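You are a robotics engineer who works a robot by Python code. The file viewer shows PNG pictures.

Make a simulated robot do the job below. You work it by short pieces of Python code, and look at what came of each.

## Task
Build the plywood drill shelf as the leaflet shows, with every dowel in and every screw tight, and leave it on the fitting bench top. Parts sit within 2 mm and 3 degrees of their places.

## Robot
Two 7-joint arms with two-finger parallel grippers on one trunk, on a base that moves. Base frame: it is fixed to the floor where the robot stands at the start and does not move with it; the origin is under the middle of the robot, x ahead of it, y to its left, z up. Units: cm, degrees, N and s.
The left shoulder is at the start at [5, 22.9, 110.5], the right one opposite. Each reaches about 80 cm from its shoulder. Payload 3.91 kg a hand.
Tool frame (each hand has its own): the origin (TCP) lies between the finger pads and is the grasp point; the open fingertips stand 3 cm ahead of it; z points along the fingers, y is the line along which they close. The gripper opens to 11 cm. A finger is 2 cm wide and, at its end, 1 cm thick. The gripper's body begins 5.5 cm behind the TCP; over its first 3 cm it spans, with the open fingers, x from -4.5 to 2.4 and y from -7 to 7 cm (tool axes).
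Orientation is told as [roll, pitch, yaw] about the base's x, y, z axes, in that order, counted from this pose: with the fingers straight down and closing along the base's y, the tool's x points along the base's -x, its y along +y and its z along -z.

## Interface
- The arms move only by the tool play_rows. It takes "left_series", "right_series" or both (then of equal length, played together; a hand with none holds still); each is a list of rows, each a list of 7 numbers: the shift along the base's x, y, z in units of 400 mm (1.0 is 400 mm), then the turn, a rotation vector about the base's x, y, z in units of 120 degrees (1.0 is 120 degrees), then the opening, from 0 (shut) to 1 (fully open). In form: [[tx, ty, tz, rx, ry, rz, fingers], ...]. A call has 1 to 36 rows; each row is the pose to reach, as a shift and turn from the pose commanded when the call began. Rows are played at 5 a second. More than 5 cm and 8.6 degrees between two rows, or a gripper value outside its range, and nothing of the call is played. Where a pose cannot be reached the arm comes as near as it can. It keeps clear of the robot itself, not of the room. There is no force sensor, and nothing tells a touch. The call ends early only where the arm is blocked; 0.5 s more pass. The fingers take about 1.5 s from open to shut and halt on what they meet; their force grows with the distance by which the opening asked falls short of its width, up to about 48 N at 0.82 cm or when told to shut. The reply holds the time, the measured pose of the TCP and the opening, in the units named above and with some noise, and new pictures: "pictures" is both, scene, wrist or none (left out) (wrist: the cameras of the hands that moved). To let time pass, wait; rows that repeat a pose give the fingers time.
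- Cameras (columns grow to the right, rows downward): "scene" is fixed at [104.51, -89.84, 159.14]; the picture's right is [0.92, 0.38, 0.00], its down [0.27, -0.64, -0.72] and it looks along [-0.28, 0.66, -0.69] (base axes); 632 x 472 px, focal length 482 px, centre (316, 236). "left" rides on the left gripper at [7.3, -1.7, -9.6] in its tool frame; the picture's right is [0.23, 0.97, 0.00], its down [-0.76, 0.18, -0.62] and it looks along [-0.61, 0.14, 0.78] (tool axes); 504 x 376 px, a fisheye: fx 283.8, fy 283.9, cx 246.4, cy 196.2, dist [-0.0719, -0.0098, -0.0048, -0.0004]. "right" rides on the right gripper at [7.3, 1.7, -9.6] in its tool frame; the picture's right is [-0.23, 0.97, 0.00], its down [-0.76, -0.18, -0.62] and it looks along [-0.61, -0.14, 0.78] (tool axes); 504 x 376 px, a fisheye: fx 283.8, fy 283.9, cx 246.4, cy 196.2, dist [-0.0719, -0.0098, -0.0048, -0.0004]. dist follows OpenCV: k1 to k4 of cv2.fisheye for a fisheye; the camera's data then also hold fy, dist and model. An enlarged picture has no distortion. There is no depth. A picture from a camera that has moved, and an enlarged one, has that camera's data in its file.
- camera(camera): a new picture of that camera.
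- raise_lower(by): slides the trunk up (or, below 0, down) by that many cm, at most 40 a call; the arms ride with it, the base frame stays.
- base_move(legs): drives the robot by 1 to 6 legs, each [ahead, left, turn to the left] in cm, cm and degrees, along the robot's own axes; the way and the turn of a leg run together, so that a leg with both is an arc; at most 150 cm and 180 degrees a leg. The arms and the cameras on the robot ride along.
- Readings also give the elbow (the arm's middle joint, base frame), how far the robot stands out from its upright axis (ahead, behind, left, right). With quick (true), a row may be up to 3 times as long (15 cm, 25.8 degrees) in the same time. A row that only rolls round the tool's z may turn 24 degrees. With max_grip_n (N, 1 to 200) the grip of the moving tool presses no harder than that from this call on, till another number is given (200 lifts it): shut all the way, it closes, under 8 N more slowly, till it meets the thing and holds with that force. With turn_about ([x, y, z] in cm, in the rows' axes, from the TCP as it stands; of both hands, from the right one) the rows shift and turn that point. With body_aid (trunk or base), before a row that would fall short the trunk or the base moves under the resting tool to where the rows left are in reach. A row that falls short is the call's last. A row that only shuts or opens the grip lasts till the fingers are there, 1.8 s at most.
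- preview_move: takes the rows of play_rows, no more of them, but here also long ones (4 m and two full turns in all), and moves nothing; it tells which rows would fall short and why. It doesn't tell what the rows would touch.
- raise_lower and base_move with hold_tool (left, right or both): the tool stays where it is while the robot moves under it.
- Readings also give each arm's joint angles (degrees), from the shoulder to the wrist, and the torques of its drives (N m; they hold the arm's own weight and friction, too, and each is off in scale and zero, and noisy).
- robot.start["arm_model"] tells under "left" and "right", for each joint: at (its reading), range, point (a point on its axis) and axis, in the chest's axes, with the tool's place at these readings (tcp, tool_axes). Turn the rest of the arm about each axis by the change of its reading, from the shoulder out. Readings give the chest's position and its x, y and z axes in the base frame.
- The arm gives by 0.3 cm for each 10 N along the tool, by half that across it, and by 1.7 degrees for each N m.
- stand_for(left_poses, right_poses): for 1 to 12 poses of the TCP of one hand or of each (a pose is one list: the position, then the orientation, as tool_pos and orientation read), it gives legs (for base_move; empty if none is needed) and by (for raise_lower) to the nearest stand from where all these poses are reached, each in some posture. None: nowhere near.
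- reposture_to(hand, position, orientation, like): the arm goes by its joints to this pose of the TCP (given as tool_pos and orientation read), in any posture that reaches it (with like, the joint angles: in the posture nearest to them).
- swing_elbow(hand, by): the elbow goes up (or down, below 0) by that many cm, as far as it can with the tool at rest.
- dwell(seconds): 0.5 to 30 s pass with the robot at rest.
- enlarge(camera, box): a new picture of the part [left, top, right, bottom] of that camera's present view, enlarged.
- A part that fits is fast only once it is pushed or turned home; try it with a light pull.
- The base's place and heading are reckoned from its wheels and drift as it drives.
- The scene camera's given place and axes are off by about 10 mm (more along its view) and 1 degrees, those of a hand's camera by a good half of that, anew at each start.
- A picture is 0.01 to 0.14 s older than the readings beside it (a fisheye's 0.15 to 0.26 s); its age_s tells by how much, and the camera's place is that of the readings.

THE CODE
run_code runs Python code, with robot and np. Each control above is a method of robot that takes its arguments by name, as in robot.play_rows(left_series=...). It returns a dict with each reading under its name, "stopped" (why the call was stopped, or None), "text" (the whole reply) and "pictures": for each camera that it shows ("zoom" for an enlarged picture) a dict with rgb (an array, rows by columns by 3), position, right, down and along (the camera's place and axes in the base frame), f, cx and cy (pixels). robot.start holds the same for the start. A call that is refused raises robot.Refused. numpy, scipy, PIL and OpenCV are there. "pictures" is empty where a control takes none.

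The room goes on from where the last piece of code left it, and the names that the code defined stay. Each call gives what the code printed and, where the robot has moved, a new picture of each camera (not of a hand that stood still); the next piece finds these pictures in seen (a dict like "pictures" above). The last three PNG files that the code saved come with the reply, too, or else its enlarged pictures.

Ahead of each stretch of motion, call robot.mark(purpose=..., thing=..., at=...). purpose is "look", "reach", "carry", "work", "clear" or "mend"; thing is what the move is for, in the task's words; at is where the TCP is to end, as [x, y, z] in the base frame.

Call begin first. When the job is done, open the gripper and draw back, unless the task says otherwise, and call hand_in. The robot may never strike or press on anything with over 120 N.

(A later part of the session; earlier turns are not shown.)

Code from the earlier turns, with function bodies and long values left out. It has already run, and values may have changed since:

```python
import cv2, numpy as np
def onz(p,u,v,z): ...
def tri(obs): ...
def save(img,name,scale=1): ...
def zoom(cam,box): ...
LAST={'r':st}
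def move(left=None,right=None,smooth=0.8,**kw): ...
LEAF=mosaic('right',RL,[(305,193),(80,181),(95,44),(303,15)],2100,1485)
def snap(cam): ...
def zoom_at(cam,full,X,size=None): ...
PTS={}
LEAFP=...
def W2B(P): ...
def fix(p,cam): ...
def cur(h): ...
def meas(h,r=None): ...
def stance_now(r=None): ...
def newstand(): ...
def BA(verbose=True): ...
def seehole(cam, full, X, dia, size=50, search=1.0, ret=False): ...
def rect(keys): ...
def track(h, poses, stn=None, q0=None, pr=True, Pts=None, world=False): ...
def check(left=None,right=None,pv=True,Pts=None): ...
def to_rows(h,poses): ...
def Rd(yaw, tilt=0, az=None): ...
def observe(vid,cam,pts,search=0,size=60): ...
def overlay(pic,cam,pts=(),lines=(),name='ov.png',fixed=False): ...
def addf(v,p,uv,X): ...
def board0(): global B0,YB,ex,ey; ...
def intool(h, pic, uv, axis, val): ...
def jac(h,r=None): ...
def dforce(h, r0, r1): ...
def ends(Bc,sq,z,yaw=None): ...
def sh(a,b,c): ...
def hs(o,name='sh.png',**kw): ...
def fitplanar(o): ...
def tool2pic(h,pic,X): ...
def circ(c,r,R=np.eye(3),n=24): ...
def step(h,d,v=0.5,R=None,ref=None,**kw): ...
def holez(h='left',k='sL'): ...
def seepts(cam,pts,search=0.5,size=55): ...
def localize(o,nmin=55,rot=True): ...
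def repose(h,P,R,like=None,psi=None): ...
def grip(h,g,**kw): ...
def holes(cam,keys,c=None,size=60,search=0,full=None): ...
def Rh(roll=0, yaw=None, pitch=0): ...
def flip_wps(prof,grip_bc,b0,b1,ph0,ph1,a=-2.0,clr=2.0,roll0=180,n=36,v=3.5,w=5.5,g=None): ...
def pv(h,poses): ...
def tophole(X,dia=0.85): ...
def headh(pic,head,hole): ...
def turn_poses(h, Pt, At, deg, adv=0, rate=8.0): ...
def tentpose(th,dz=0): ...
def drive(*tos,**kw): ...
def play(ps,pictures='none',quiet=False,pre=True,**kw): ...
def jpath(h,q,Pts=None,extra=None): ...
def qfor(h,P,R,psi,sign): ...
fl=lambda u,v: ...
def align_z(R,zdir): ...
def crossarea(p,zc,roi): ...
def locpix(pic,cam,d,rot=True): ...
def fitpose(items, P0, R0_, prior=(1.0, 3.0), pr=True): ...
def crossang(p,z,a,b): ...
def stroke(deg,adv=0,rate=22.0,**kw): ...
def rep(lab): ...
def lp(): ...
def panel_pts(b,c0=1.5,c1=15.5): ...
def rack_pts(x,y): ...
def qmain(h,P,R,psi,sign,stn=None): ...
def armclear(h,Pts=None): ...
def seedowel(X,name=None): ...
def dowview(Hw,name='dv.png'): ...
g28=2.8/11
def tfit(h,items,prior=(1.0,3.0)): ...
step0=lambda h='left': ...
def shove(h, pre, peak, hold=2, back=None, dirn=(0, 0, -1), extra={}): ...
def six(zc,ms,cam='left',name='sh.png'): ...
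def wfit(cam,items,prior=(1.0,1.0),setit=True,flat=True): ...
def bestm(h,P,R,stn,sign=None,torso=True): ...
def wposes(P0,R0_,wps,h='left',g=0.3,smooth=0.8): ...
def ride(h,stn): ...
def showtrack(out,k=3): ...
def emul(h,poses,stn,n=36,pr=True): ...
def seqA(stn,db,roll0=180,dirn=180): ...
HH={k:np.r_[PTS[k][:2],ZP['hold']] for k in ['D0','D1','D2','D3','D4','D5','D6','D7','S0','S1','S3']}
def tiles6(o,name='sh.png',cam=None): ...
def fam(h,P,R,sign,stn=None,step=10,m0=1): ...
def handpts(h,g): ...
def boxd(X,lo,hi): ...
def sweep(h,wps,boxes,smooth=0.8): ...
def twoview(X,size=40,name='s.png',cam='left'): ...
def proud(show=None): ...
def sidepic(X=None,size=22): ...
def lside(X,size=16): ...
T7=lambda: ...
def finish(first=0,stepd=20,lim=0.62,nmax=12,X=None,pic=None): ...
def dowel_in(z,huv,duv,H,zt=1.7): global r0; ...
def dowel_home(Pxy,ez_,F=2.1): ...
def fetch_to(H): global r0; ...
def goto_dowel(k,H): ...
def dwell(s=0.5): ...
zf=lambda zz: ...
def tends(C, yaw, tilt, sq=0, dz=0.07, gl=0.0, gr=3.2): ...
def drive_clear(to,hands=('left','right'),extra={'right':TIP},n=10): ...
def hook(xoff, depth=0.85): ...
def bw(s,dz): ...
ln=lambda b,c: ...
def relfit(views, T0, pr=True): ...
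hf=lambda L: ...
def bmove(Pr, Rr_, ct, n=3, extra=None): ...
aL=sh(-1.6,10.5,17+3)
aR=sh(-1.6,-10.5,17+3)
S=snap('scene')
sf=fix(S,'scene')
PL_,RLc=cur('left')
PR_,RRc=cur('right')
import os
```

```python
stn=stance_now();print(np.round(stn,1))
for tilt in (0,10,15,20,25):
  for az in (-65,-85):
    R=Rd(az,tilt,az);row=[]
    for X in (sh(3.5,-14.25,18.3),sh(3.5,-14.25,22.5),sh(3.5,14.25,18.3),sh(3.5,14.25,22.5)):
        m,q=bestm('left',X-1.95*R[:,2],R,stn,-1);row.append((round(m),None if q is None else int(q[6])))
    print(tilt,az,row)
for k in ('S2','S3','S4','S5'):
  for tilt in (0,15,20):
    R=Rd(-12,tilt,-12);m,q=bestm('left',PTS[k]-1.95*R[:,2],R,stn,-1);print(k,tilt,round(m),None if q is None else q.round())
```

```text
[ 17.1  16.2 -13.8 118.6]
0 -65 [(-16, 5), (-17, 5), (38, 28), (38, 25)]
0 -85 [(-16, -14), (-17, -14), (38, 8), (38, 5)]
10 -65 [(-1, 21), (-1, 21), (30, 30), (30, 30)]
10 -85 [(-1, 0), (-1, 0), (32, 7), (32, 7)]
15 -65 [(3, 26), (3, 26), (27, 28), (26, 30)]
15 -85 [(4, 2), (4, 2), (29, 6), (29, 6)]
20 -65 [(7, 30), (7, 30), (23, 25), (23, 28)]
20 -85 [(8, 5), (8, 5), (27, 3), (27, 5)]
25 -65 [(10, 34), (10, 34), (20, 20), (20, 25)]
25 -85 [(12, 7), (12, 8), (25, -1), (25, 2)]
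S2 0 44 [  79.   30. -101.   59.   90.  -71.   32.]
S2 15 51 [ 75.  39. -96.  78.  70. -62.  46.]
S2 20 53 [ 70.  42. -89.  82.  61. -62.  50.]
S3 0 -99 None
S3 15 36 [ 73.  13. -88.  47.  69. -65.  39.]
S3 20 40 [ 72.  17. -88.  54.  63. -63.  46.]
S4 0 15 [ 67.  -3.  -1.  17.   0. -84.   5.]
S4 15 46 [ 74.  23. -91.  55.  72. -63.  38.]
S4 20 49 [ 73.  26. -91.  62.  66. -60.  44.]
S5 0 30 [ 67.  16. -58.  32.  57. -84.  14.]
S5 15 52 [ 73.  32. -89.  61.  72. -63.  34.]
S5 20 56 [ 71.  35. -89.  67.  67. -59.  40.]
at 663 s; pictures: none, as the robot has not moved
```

```python
OBST=np.r_[LEAFP,panel_pts(14.25,1.5,17),panel_pts(0,1.5,17),panel_pts(-14.25,1.5,17),panel_pts(7,17,17),panel_pts(-7,17,17)]
boxF=[((-7,-15,0),(7,15,17))]
RS2=Rd(-30,22,-30);GSc=PTS['S2']-1.95*RS2[:,2]
robot.mark(purpose='reach',thing='screw',at=W2B(GSc).tolist())
wl=[dict(P=np.array([63,20,102.]),R=Rd(-65,10,-30),g=g28),dict(P=GSc+[-2,0.5,8],R=RS2),dict(P=GSc+[0,0,3.6],v=2.2)]
wr=[dict(P=np.array([45,-18,107.]),R=Rd(-170)),dict(P=np.array([36,-27,113.]),R=Rd(-140),g=5.5/11)]
sweep('left',wl,boxF);check(left=wl,right=wr,Pts=OBST)
move(left=wl,right=wr);dwell()
o=seepts('left',[('S2',PTS['S2'],0.75),('S5',PTS['S5'],0.75),('D7',HH['D7'],0.8),('D6',HH['D6'],0.8)],search=0.3,size=60);tiles6(o)
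```

```text
sweep [3.3, 3.3, 3.5, 3.9, 5.3, 6.4, 8.0, 10.1, 10.7, 11.4, 12.5, 13.2, 13.4]
left n 13 min margin 15.9 min clear 3.2 max jump 6 end q [63.0, 45.0, -74.0, 86.0, 63.0, -65.0, 25.0] E [ 52.6  52.5 108.7] psi -100.0
right n 13 min margin 1.1 min clear 4.3 max jump 35 end q [35.0, 91.0, -6.0, 127.0, -71.0, 112.0, -13.0] E [ 10.6 -37.7 120. ] psi 104.0
every row is in reach
left [76.93, 21.81, 87.84] [0.2, -21.9, -34.3] w 2.75 err [-0.08  0.01 -0.06] [ 0.21 -0.02 -0.09] q [64.5, 45.6, -76.6, 85.9, 63.3, -63.7, 25.5]
right [30.69, -28.44, 113.19] [0.0, -0.1, -144.1] w 5.42 err [-0.09 -0.04  0.19] [-0.06  0.08  0.03] q [107.5, 90.0, -78.3, 126.8, -71.5, 113.2, -13.3]
left S2 33 [78.96 26.18 82.5 ] d [-0.16  0.14  0.  ]
left S5 36 [84.33 25.83 82.5 ] d [ 0.3  -0.02  0.  ]
left D7 70 [73.55 27.44 80.31] d [ 0.32 -0.09  0.  ]
left D6 71 [73.25 22.73 80.31] d [ 0.32 -0.1   0.  ]
at 667 s; pictures: scene, right, left, sh.png
```

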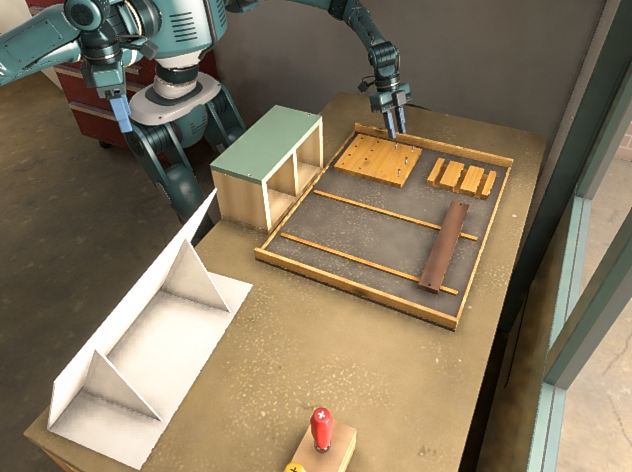

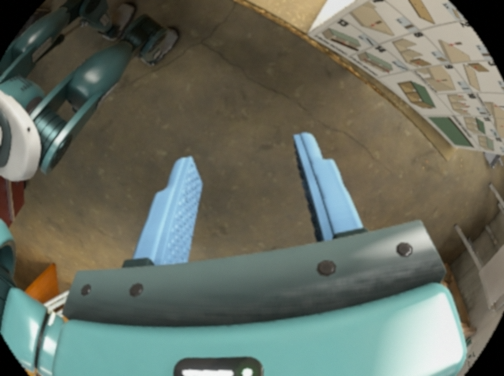

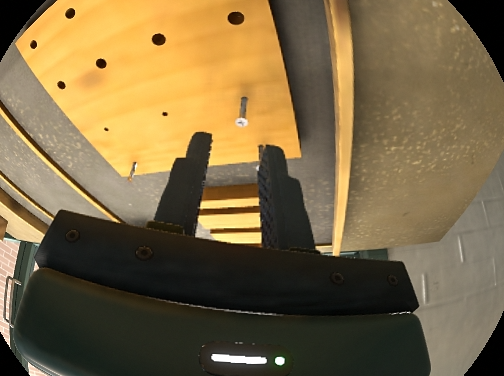

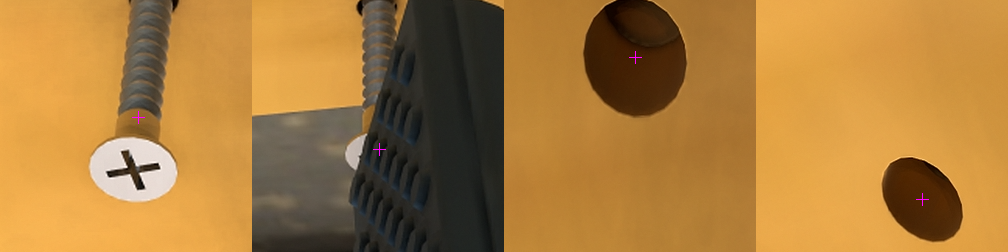

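```python
hd=onz(o[0]['zf'],133+126,169+126,82.5);Pm,Rm=meas('left');P,R=cur('left');print(hd,hd-PTS['S2'])
G=hd-Rm@np.array([0,0.07,1.95])-(Pm-P);SOFF=G-PTS['S2'];print(SOFF)
move(left=dict(P=G,v=1.6),quiet=True);grip('left',0.0)
Hs=sh(3.5,14.25,17)+[0.25,-0.05,0];T=Hs+[0,0,3.5+1.3]-1.95*RS2[:,2]
robot.mark(purpose='carry',thing='screw',at=W2B(T+[0,0,-3]).tolist())
wl=[dict(P=G+[0,0,3.0],v=1.3),dict(P=np.array([71,21,99.0])),dict(P=T+[3,2,1.8]),dict(P=T,v=1.6)]
sweep('left',wl,boxF)
move(left=wl);dwell();r0=LAST['r']
def scrview(Hs):
    z=zoom('left',[190,60,310,180]);save(overlay(z,'left',[Hs],name=None),'g.png',2)
    S=snap('scene');zs=zoom_at('scene',fix(S,'scene'),Hs+[0,0,2],50);save(zs['rgb'],'s.png');return z,zs
z,zs=scrview(Hs)
```

```text
[79.52 25.94 82.5 ] [ 0.4 -0.1  0. ]
[-0.2   0.19  1.87]
left [77.3, 21.63, 84.3] [0.3, -21.9, -34.3] w 0.62 err [-0.13  0.03 -0.06] [ 0.29 -0.07 -0.05] q [61.6, 43.1, -77.2, 81.2, 61.6, -59.9, 24.3]
sweep [13.7, 13.7, 12.9, 11.2, 9.4, 8.9, 9.0, 7.3, 5.2, 4.8, 4.5, 3.8, 3.5]
left [55.46, 9.2, 101.3] [0.3, -21.9, -34.3] w 0.61 err [ 0.06 -0.07 -0.13] [ 0.29 -0.07 -0.05] q [76.2, 30.7, -75.6, 123.4, 62.7, -96.1, 70.7]
at 672 s; pictures: scene, left, g.png, s.png
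```

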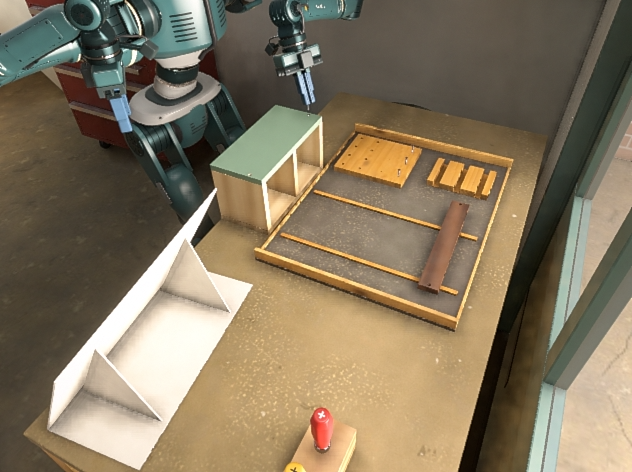

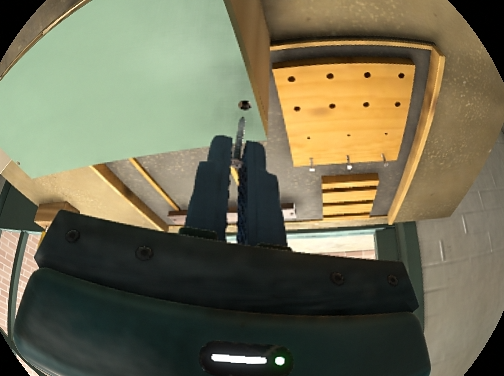

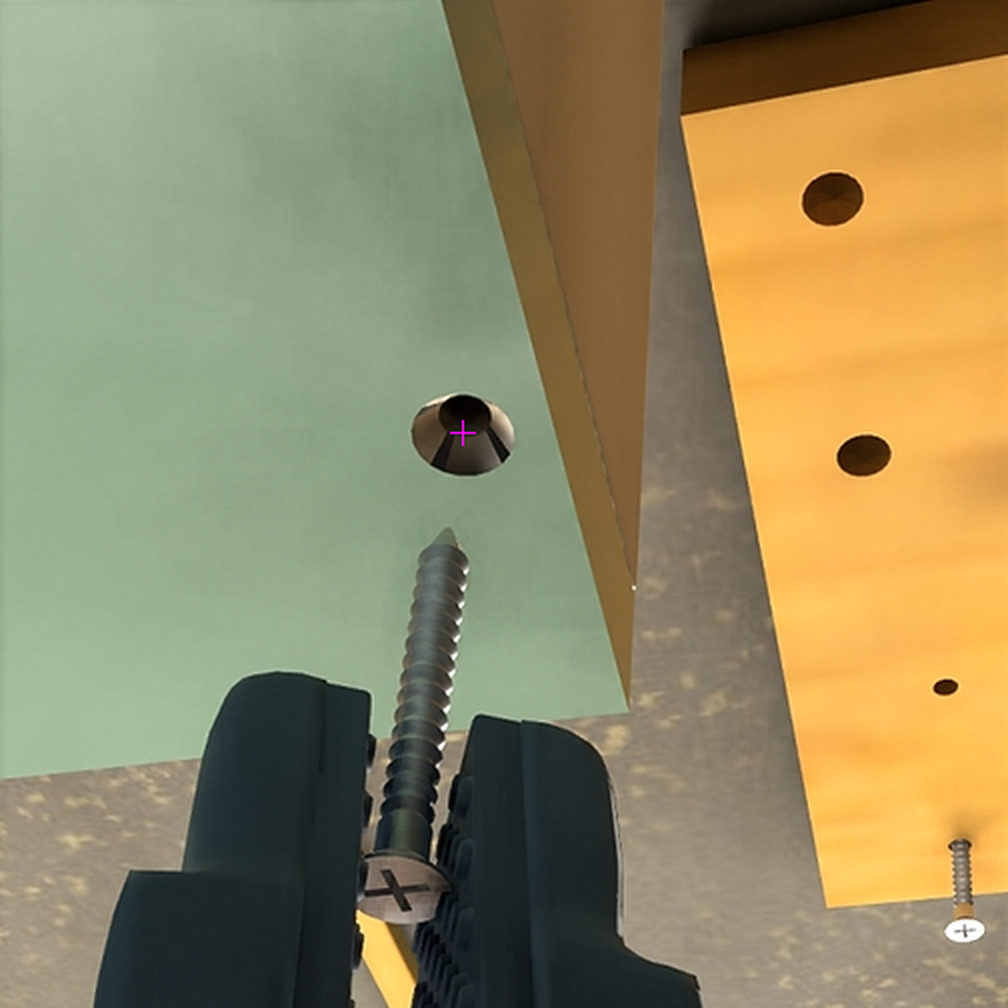

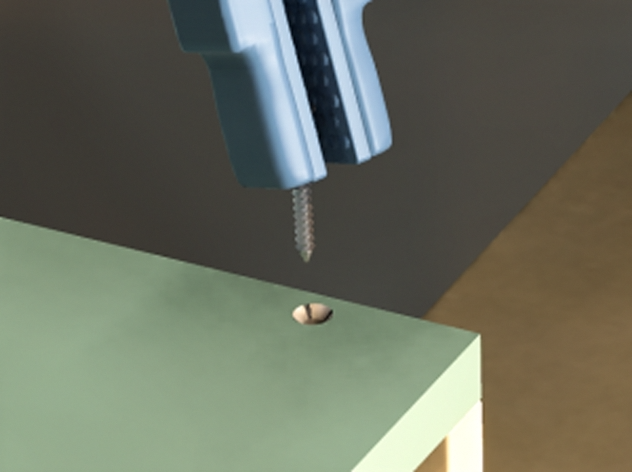

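```python
def screw_in(z,zs,tipL,holeL,tipS,holeS,depth=1.8,push=0.38):
    global r0
    zf=fix(z,'left');sf=fix(zs,'scene')
    tp_,e1=tri([(zf,tipL[0]/2,tipL[1]/2),(sf,*tipS)]);ho,e2=tri([(zf,holeL[0]/2,holeL[1]/2),(sf,*holeS)]);d=ho-tp_;print(tp_,ho,np.round(e1+e2,2),'d',d)
    assert np.abs(d[:2]).max()<0.5 and 0.5<-d[2]<2.2
    P,R=cur('left');r0=LAST['r'];q=P+d
    robot.mark(purpose='work',thing='screw',at=W2B(q+[0,0,-depth]).tolist())
    move(left=[dict(P=q+[0,0,0.45],v=0.8),dict(P=q+[0,0,-depth-push],v=0.5)],smooth=0.3,quiet=True);step0()
    print('sunk',round(float(meas('left',r0)[0][2]+d[2]-meas('left')[0][2]),2))
screw_in(z,zs,(448,527),(463,434),(306,262),(312,314))
z,zs=scrview(Hs)
```

```text
[58.2  12.01 96.11] [58.31 11.99 94.95] [0.06 0.06 0.07 0.07] d [ 0.11 -0.02 -1.16]
cmd [57.95 12.32 98.08] meas [57.86 12.27 98.38] err [-0.08 -0.06  0.3 ] rot [ 0.22 -0.36 -0.02] F [-1.3 -2.1 -8.   0.1 -0.4  0.1]
sunk 1.75
at 674 s; pictures: scene, left, g.png, s.png
```

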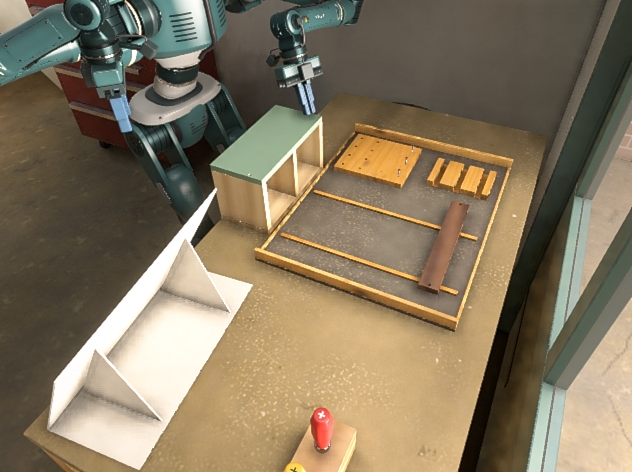

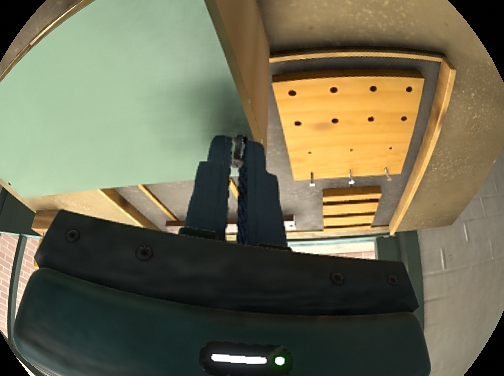

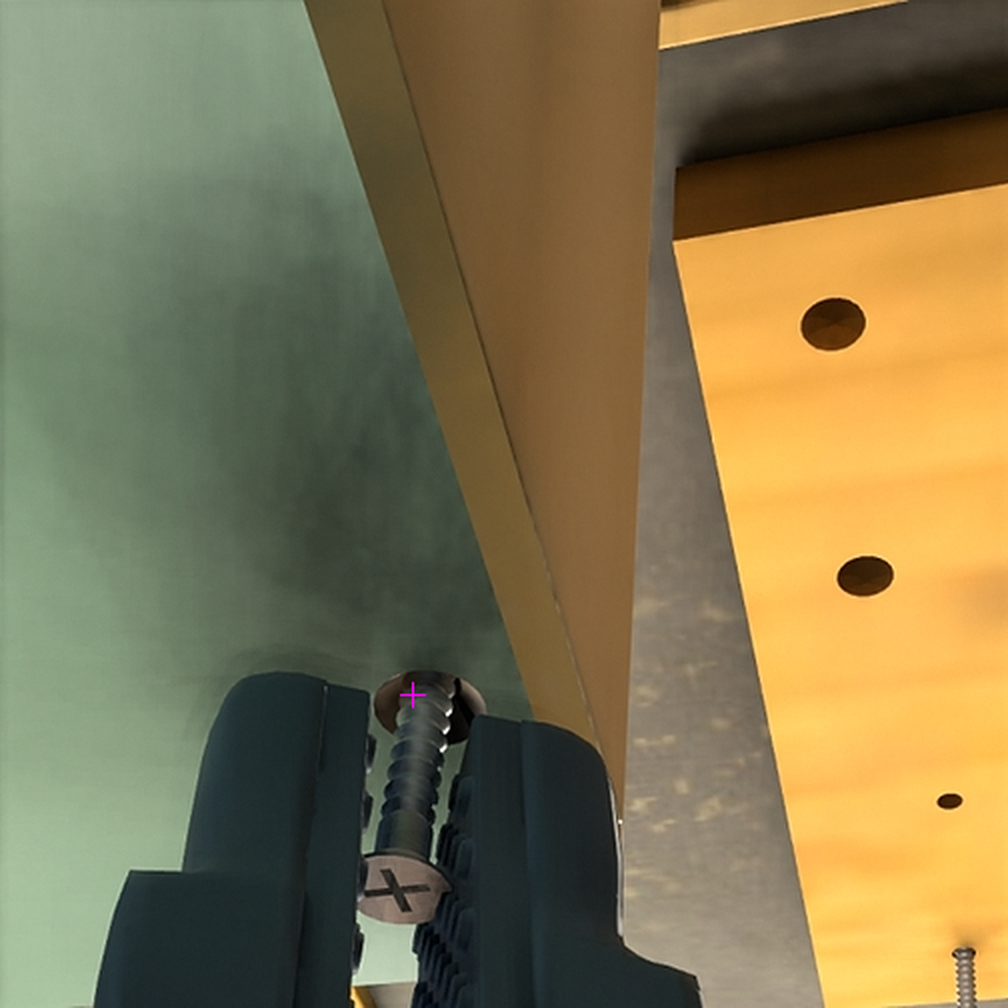

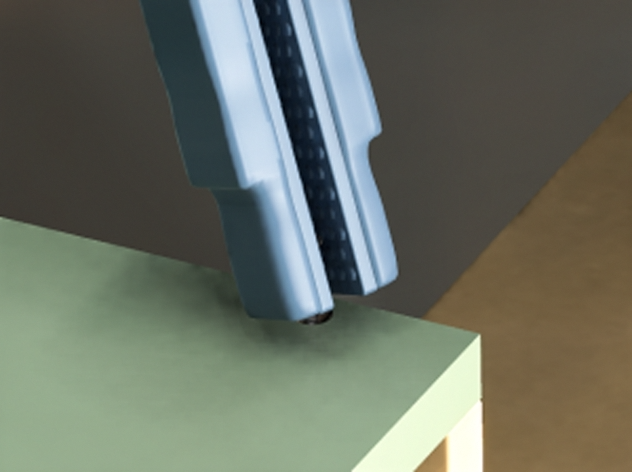

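```python
def screw_next(k,R,off,via):
    P,_=cur('left')
    robot.mark(purpose='clear',thing='screw',at=W2B(P+[0,0,4]).tolist())
    move(left=[dict(P=P+[0,0,0.35],v=0.5),dict(g=g28,n=2)],smooth=0.3,quiet=True)
    G=PTS[k]+off;robot.mark(purpose='reach',thing='screw',at=W2B(G).tolist())
    wl=[dict(P=P+[0,0,3.4],v=2)]+via+[dict(P=G+[-1.5,0,8],R=R),dict(P=G+[0,0,3.0],v=2.2),dict(P=G,v=1.4)]
    sweep('left',wl,boxF);move(left=wl,smooth=0.6);dwell()
    z=zoom('left',[190,60,310,180]);save(z['rgb'],'g.png',2);return z
z=screw_next('S5',RS2,SOFF,[dict(P=np.array([71,19,101.]))])
```

```text
sweep [0.8, 1.9, 3.1, 3.3, 4.7, 7.8, 10.3, 10.8, 12.4, 14.7, 16.3, 16.8, 17.1, 17.2, 17.2]
left [82.29, 21.02, 84.34] [0.1, -22.0, -34.3] w 2.81 err [-0.02 -0.03 -0.02] [ 0.08 -0.05 -0.13] q [63.7, 36.0, -74.9, 65.4, 65.8, -59.0, 13.7]
at 679 s; pictures: scene, left, g.png
```

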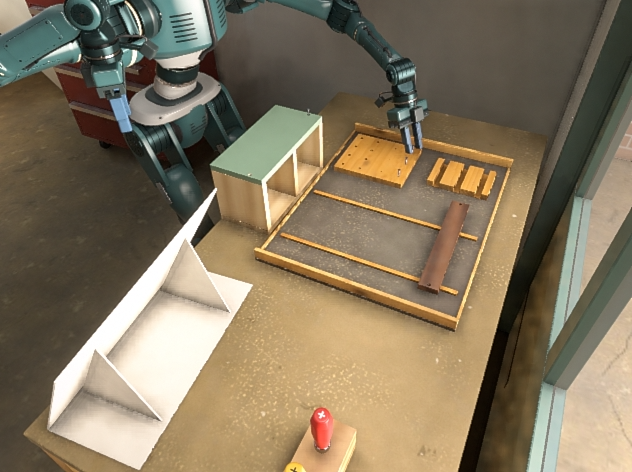

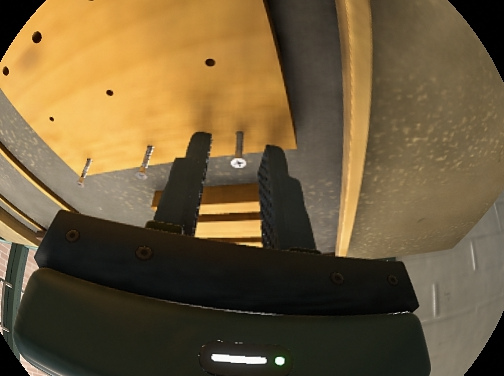

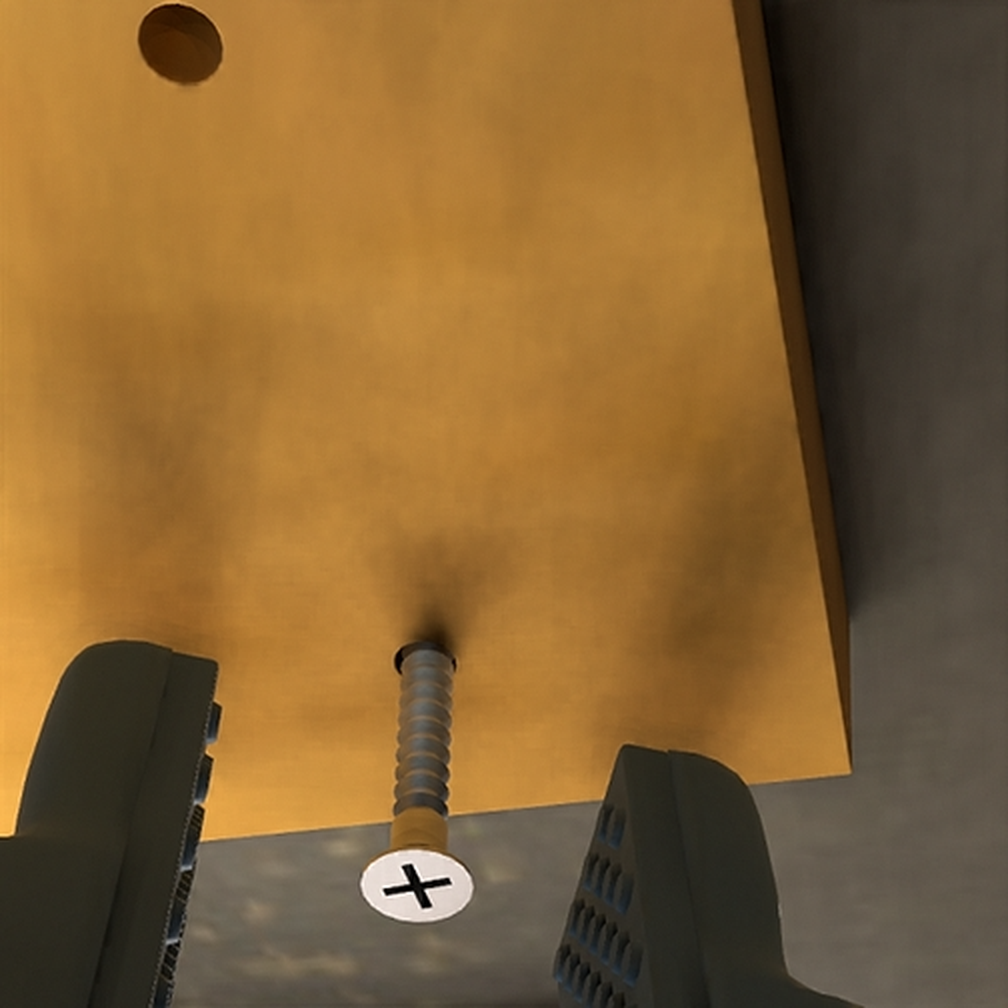

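```python
import inspect,time
print(meas('left'), cur('left'))
```

```text
(array([83.79, 26.02, 84.34]), array([[-0.8 ,  0.5 ,  0.33],
       [ 0.46,  0.87, -0.18],
       [-0.37,  0.  , -0.93]])) (array([83.83, 26.04, 84.36]), array([[-0.8 ,  0.5 ,  0.32],
       [ 0.46,  0.87, -0.19],
       [-0.37,  0.  , -0.93]]))
at 679 s; pictures: none, as the robot has not moved
```

View /workdir/runs/start0/leaf2.png

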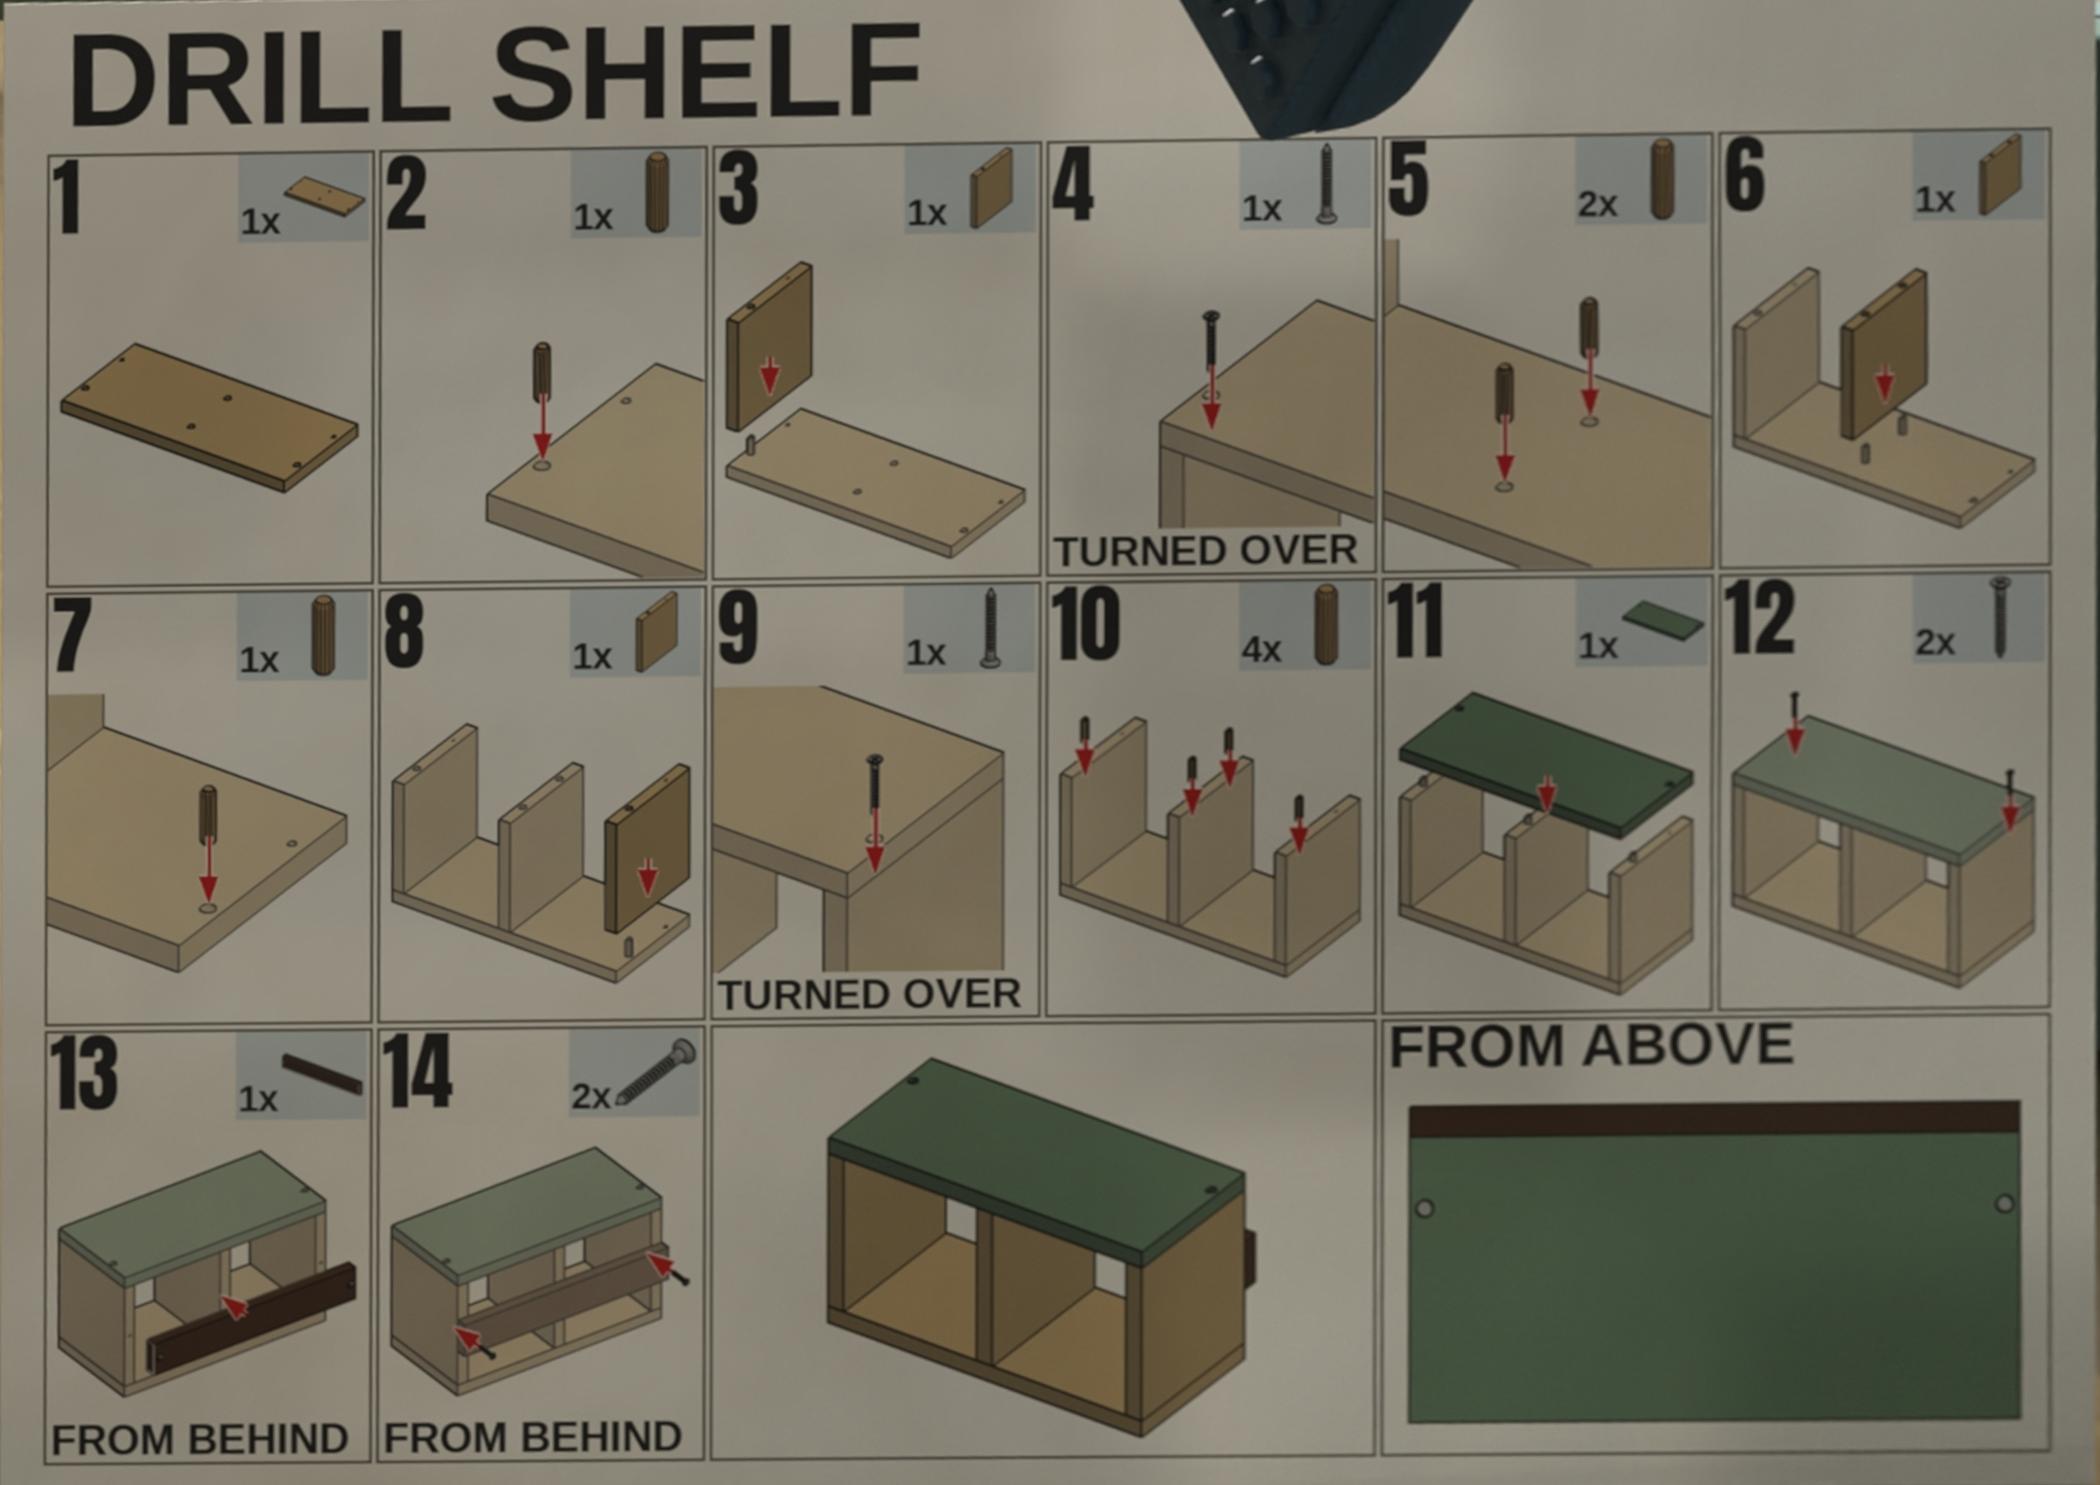

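```python
print(boxF)
S=snap('scene');save(S['rgb'],'s.png',2)
z=zoom('left',[190,60,310,180]);save(z['rgb'],'g.png',2)
```

```text
[((-7, -15, 0), (7, 15, 17))]
at 679 s; pictures: s.png, g.png
```

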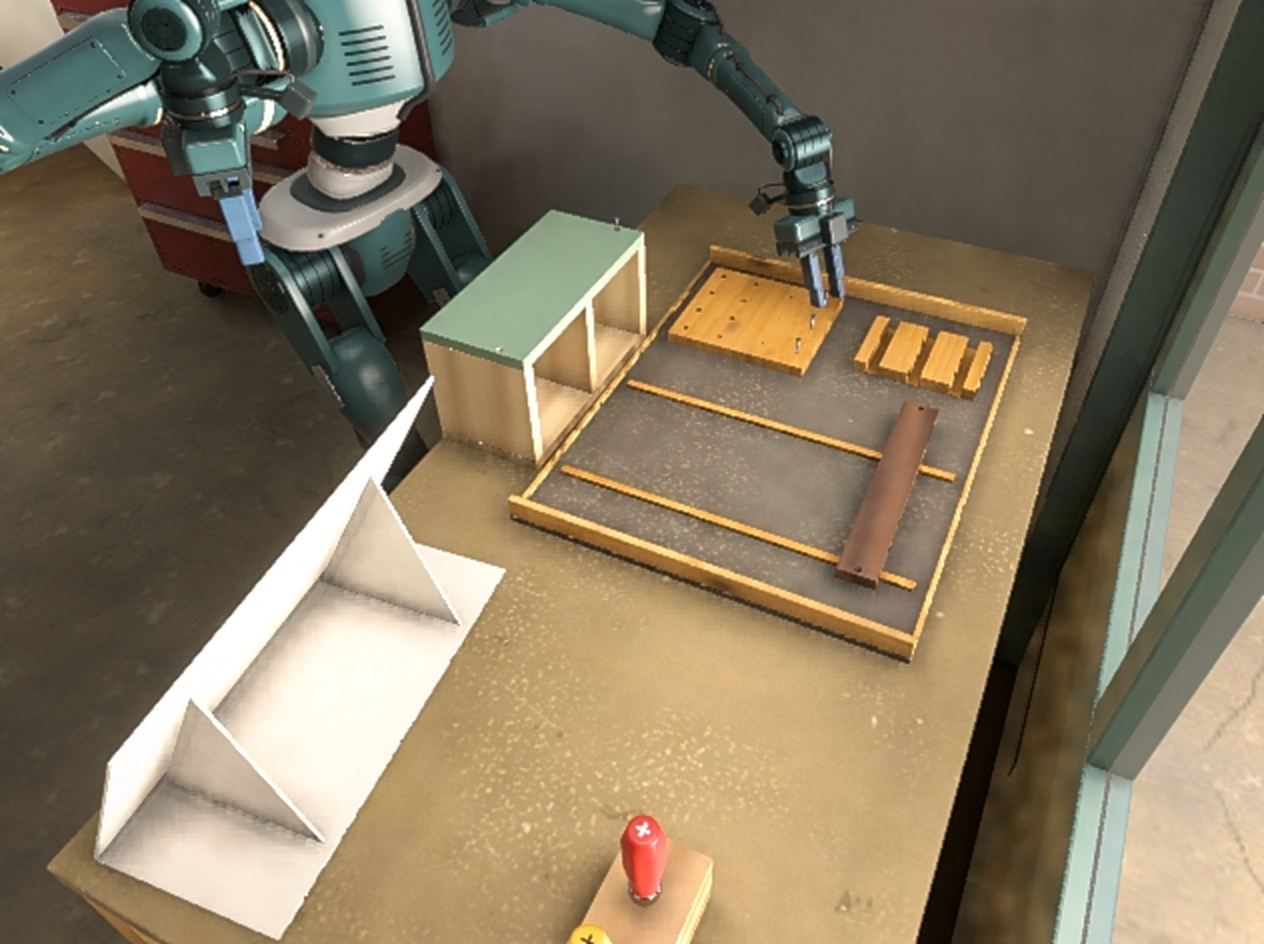

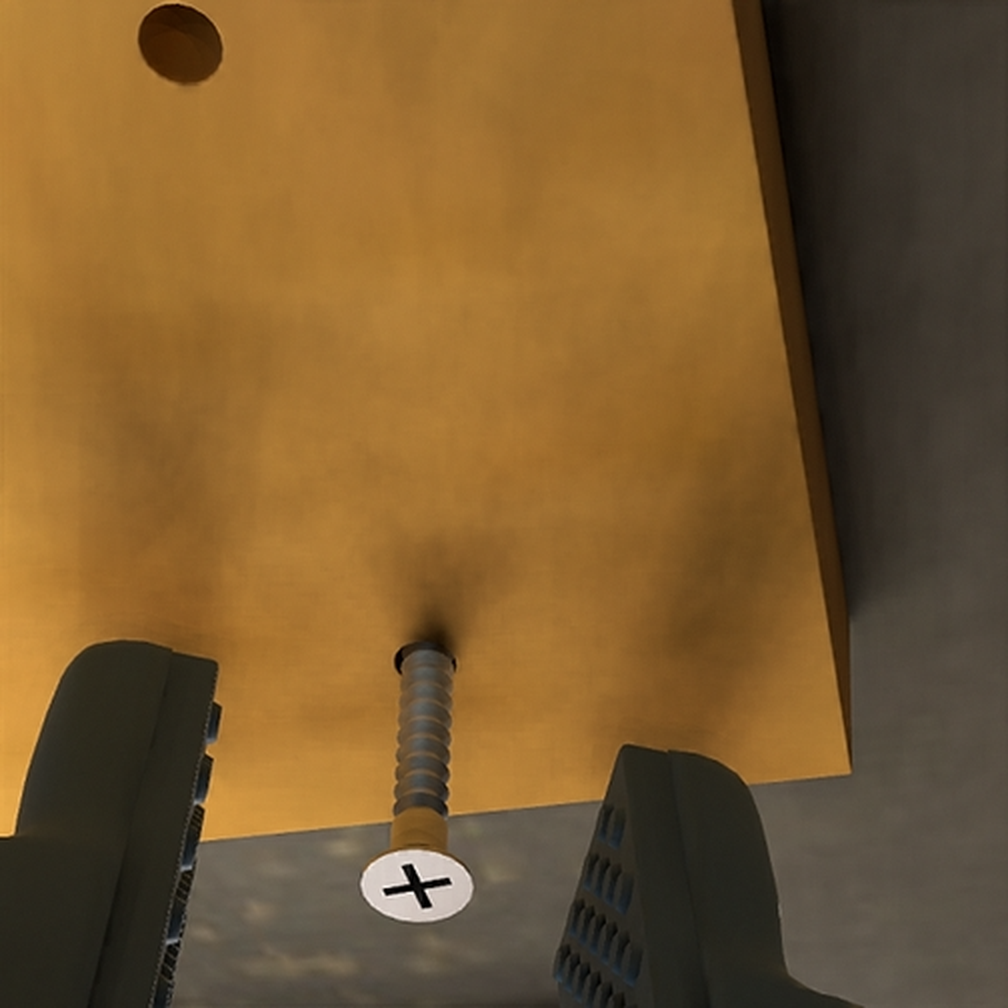

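```python
P,R=cur('left')
robot.mark(purpose='reach',thing='screw',at=W2B(P+0.1*R[:,1]).tolist())
move(left=[dict(P=P+0.1*R[:,1],g=0.12,n=2)],quiet=True)
grip('left',0.0)
z=zoom('left',[190,60,310,180]);save(z['rgb'],'g.png',2)
P,R=cur('left')
Hs=sh(3.5,-14.25,17)+[0.2,-0.05,0];RR=Rd(-80,22,-80);T=Hs+[0,0,4.8]-1.95*RR[:,2]
wl=[dict(P=P+[0,0,3],v=1.5),dict(P=P+[-3,-3,12],v=4),dict(P=[70,6,103],R=Rd(-55,22,-55)),dict(P=T+[1,2,2],R=RR),dict(P=T,v=1.5)]
print(T);sweep('left',wl,boxF);check(left=wl)
```

```text
left [82.36, 21.12, 84.26] [0.2, -22.0, -34.2] w 0.55 err [-0.01 -0.02 -0.1 ] [ 0.15 -0.1   0.01] q [63.7, 36.1, -74.8, 65.4, 65.9, -59.0, 13.5]
[ 56.23 -15.73 101.43]
sweep [17.3, 17.2, 16.5, 15.5, 14.3, 12.7, 11.2, 10.8, 10.8, 9.9, 8.6, 7.2, 6.1, 5.4, 5.3, 5.3, 4.9, 3.9, 3.5]
left n 19 min margin 9.1 min clear 15.3 max jump 6 end q [85.0, -14.0, -83.0, 65.0, 77.0, -74.0, 12.0] E [ 53.9  21.2 116.3] psi -100.0
every row is in reach
at 681 s; pictures: scene, left, g.png
```

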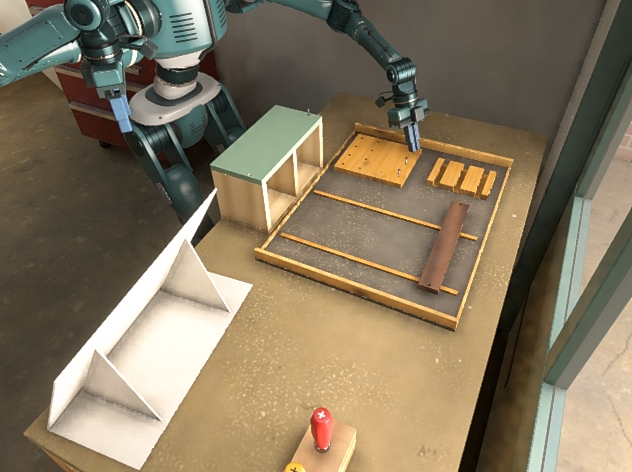

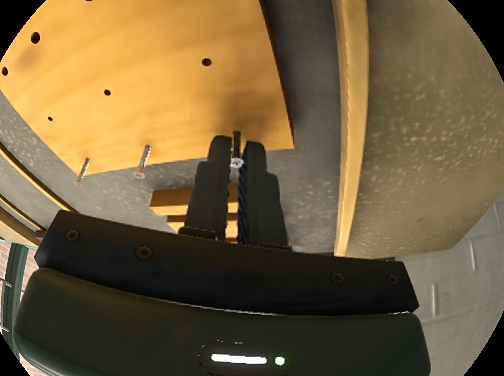

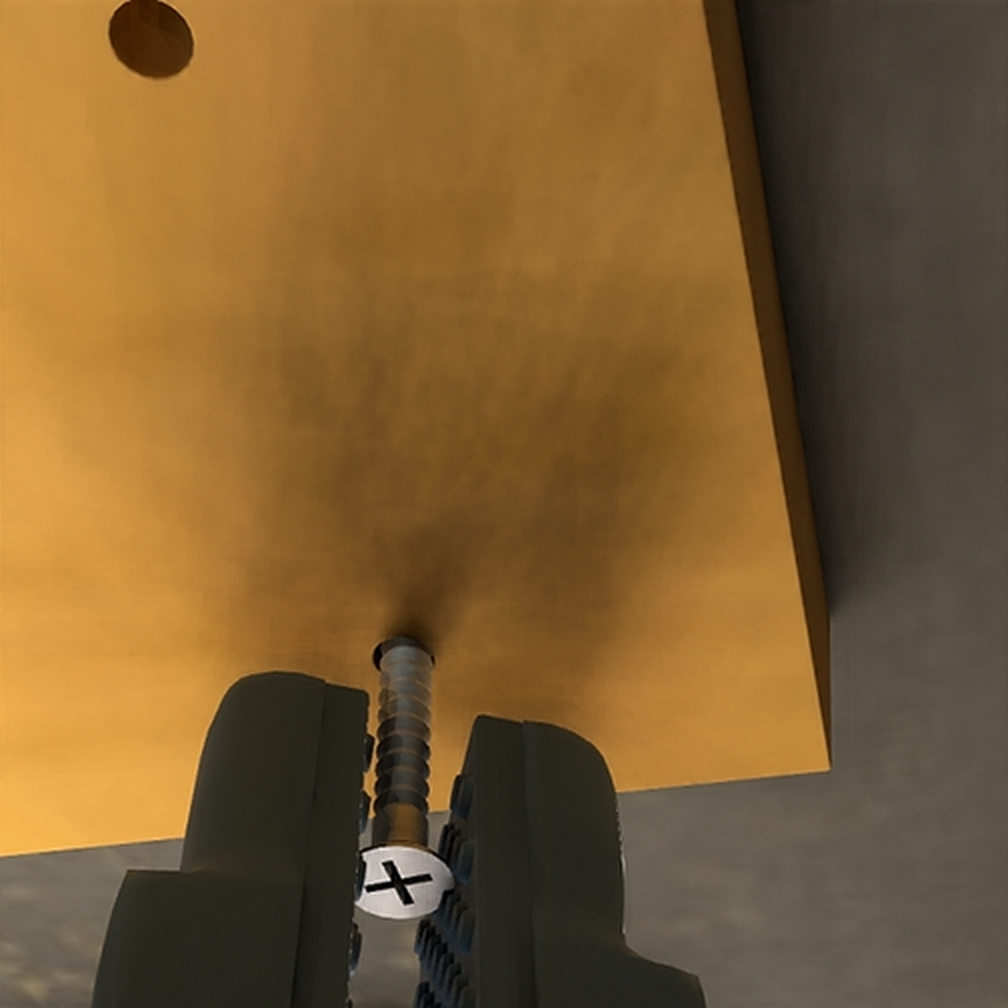

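```python
robot.mark(purpose='carry',thing='screw',at=W2B(T).tolist())
move(left=wl,smooth=0.6);dwell()
z,zs=scrview(Hs)
```

```text
left [51.6, -18.79, 101.32] [0.3, -22.2, -84.2] w 0.56 err [-0.17 -0.18 -0.11] [-0.17 -0.3   0.05] q [81.9, -14.5, -79.0, 64.8, 72.6, -76.5, 11.6]
at 686 s; pictures: scene, left, g.png, s.png
```

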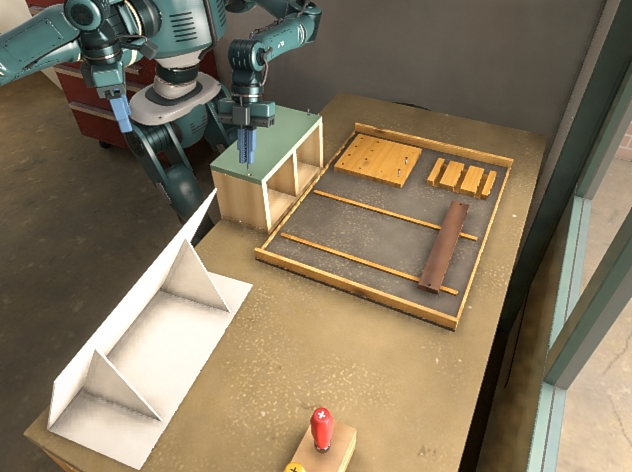

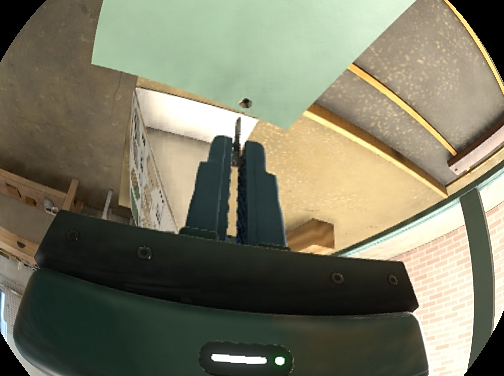

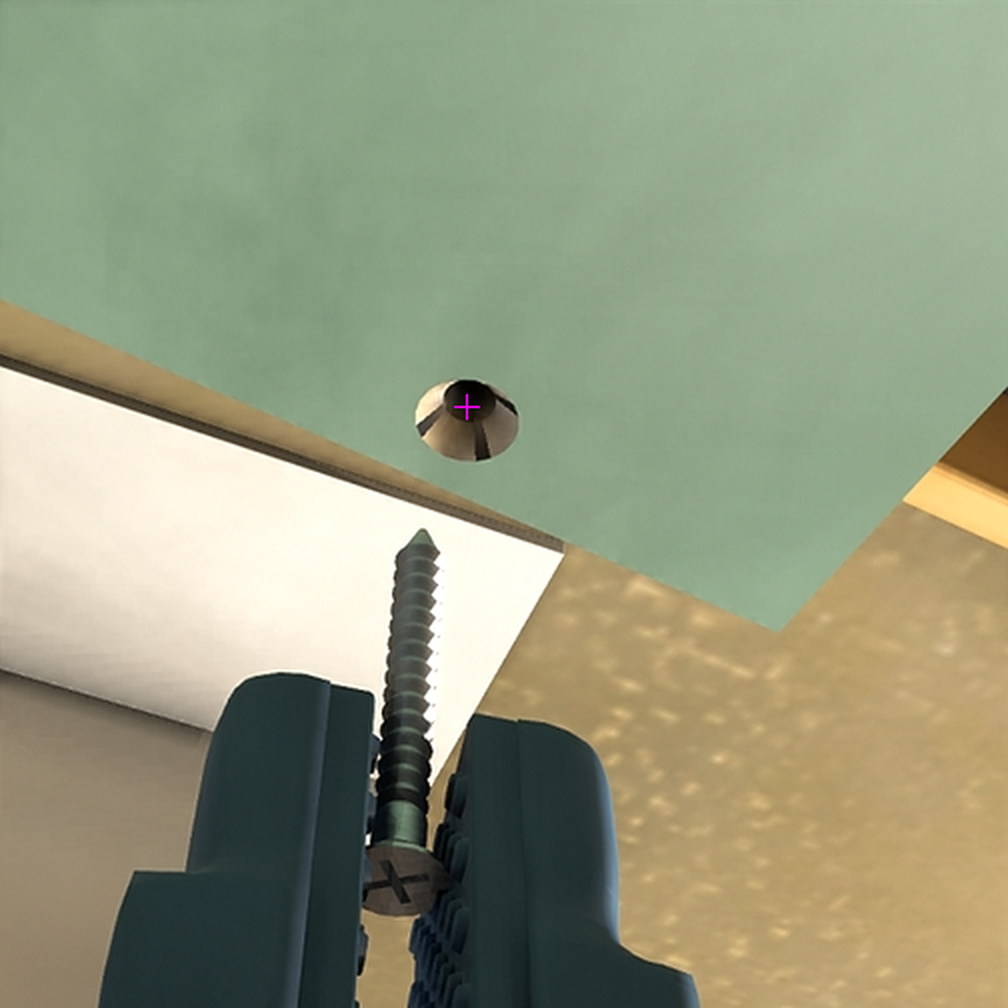

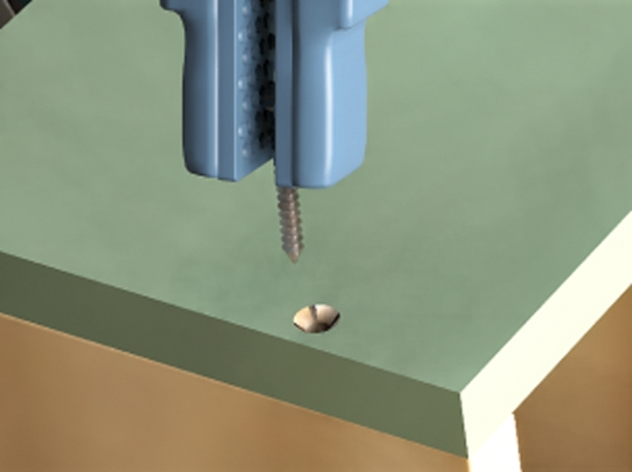

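```python
screw_in(z,zs,(421,529),(467,420),(294,263),(316.5,318.5))
dwell();z,zs=scrview(Hs)
```

```text
[ 56.03 -16.57  96.24] [ 56.27 -16.48  95.  ] [0.11 0.11 0.12 0.12] d [ 0.24  0.09 -1.24]
cmd [ 56.47 -15.63  98.01] meas [ 56.25 -15.65  98.63] err [-0.22 -0.02  0.62] rot [-0.48 -0.18 -0.23] F [ -1.    0.2 -10.1   0.1  -0.4   0.1]
sunk 1.45
at 688 s; pictures: scene, left, g.png, s.png
```

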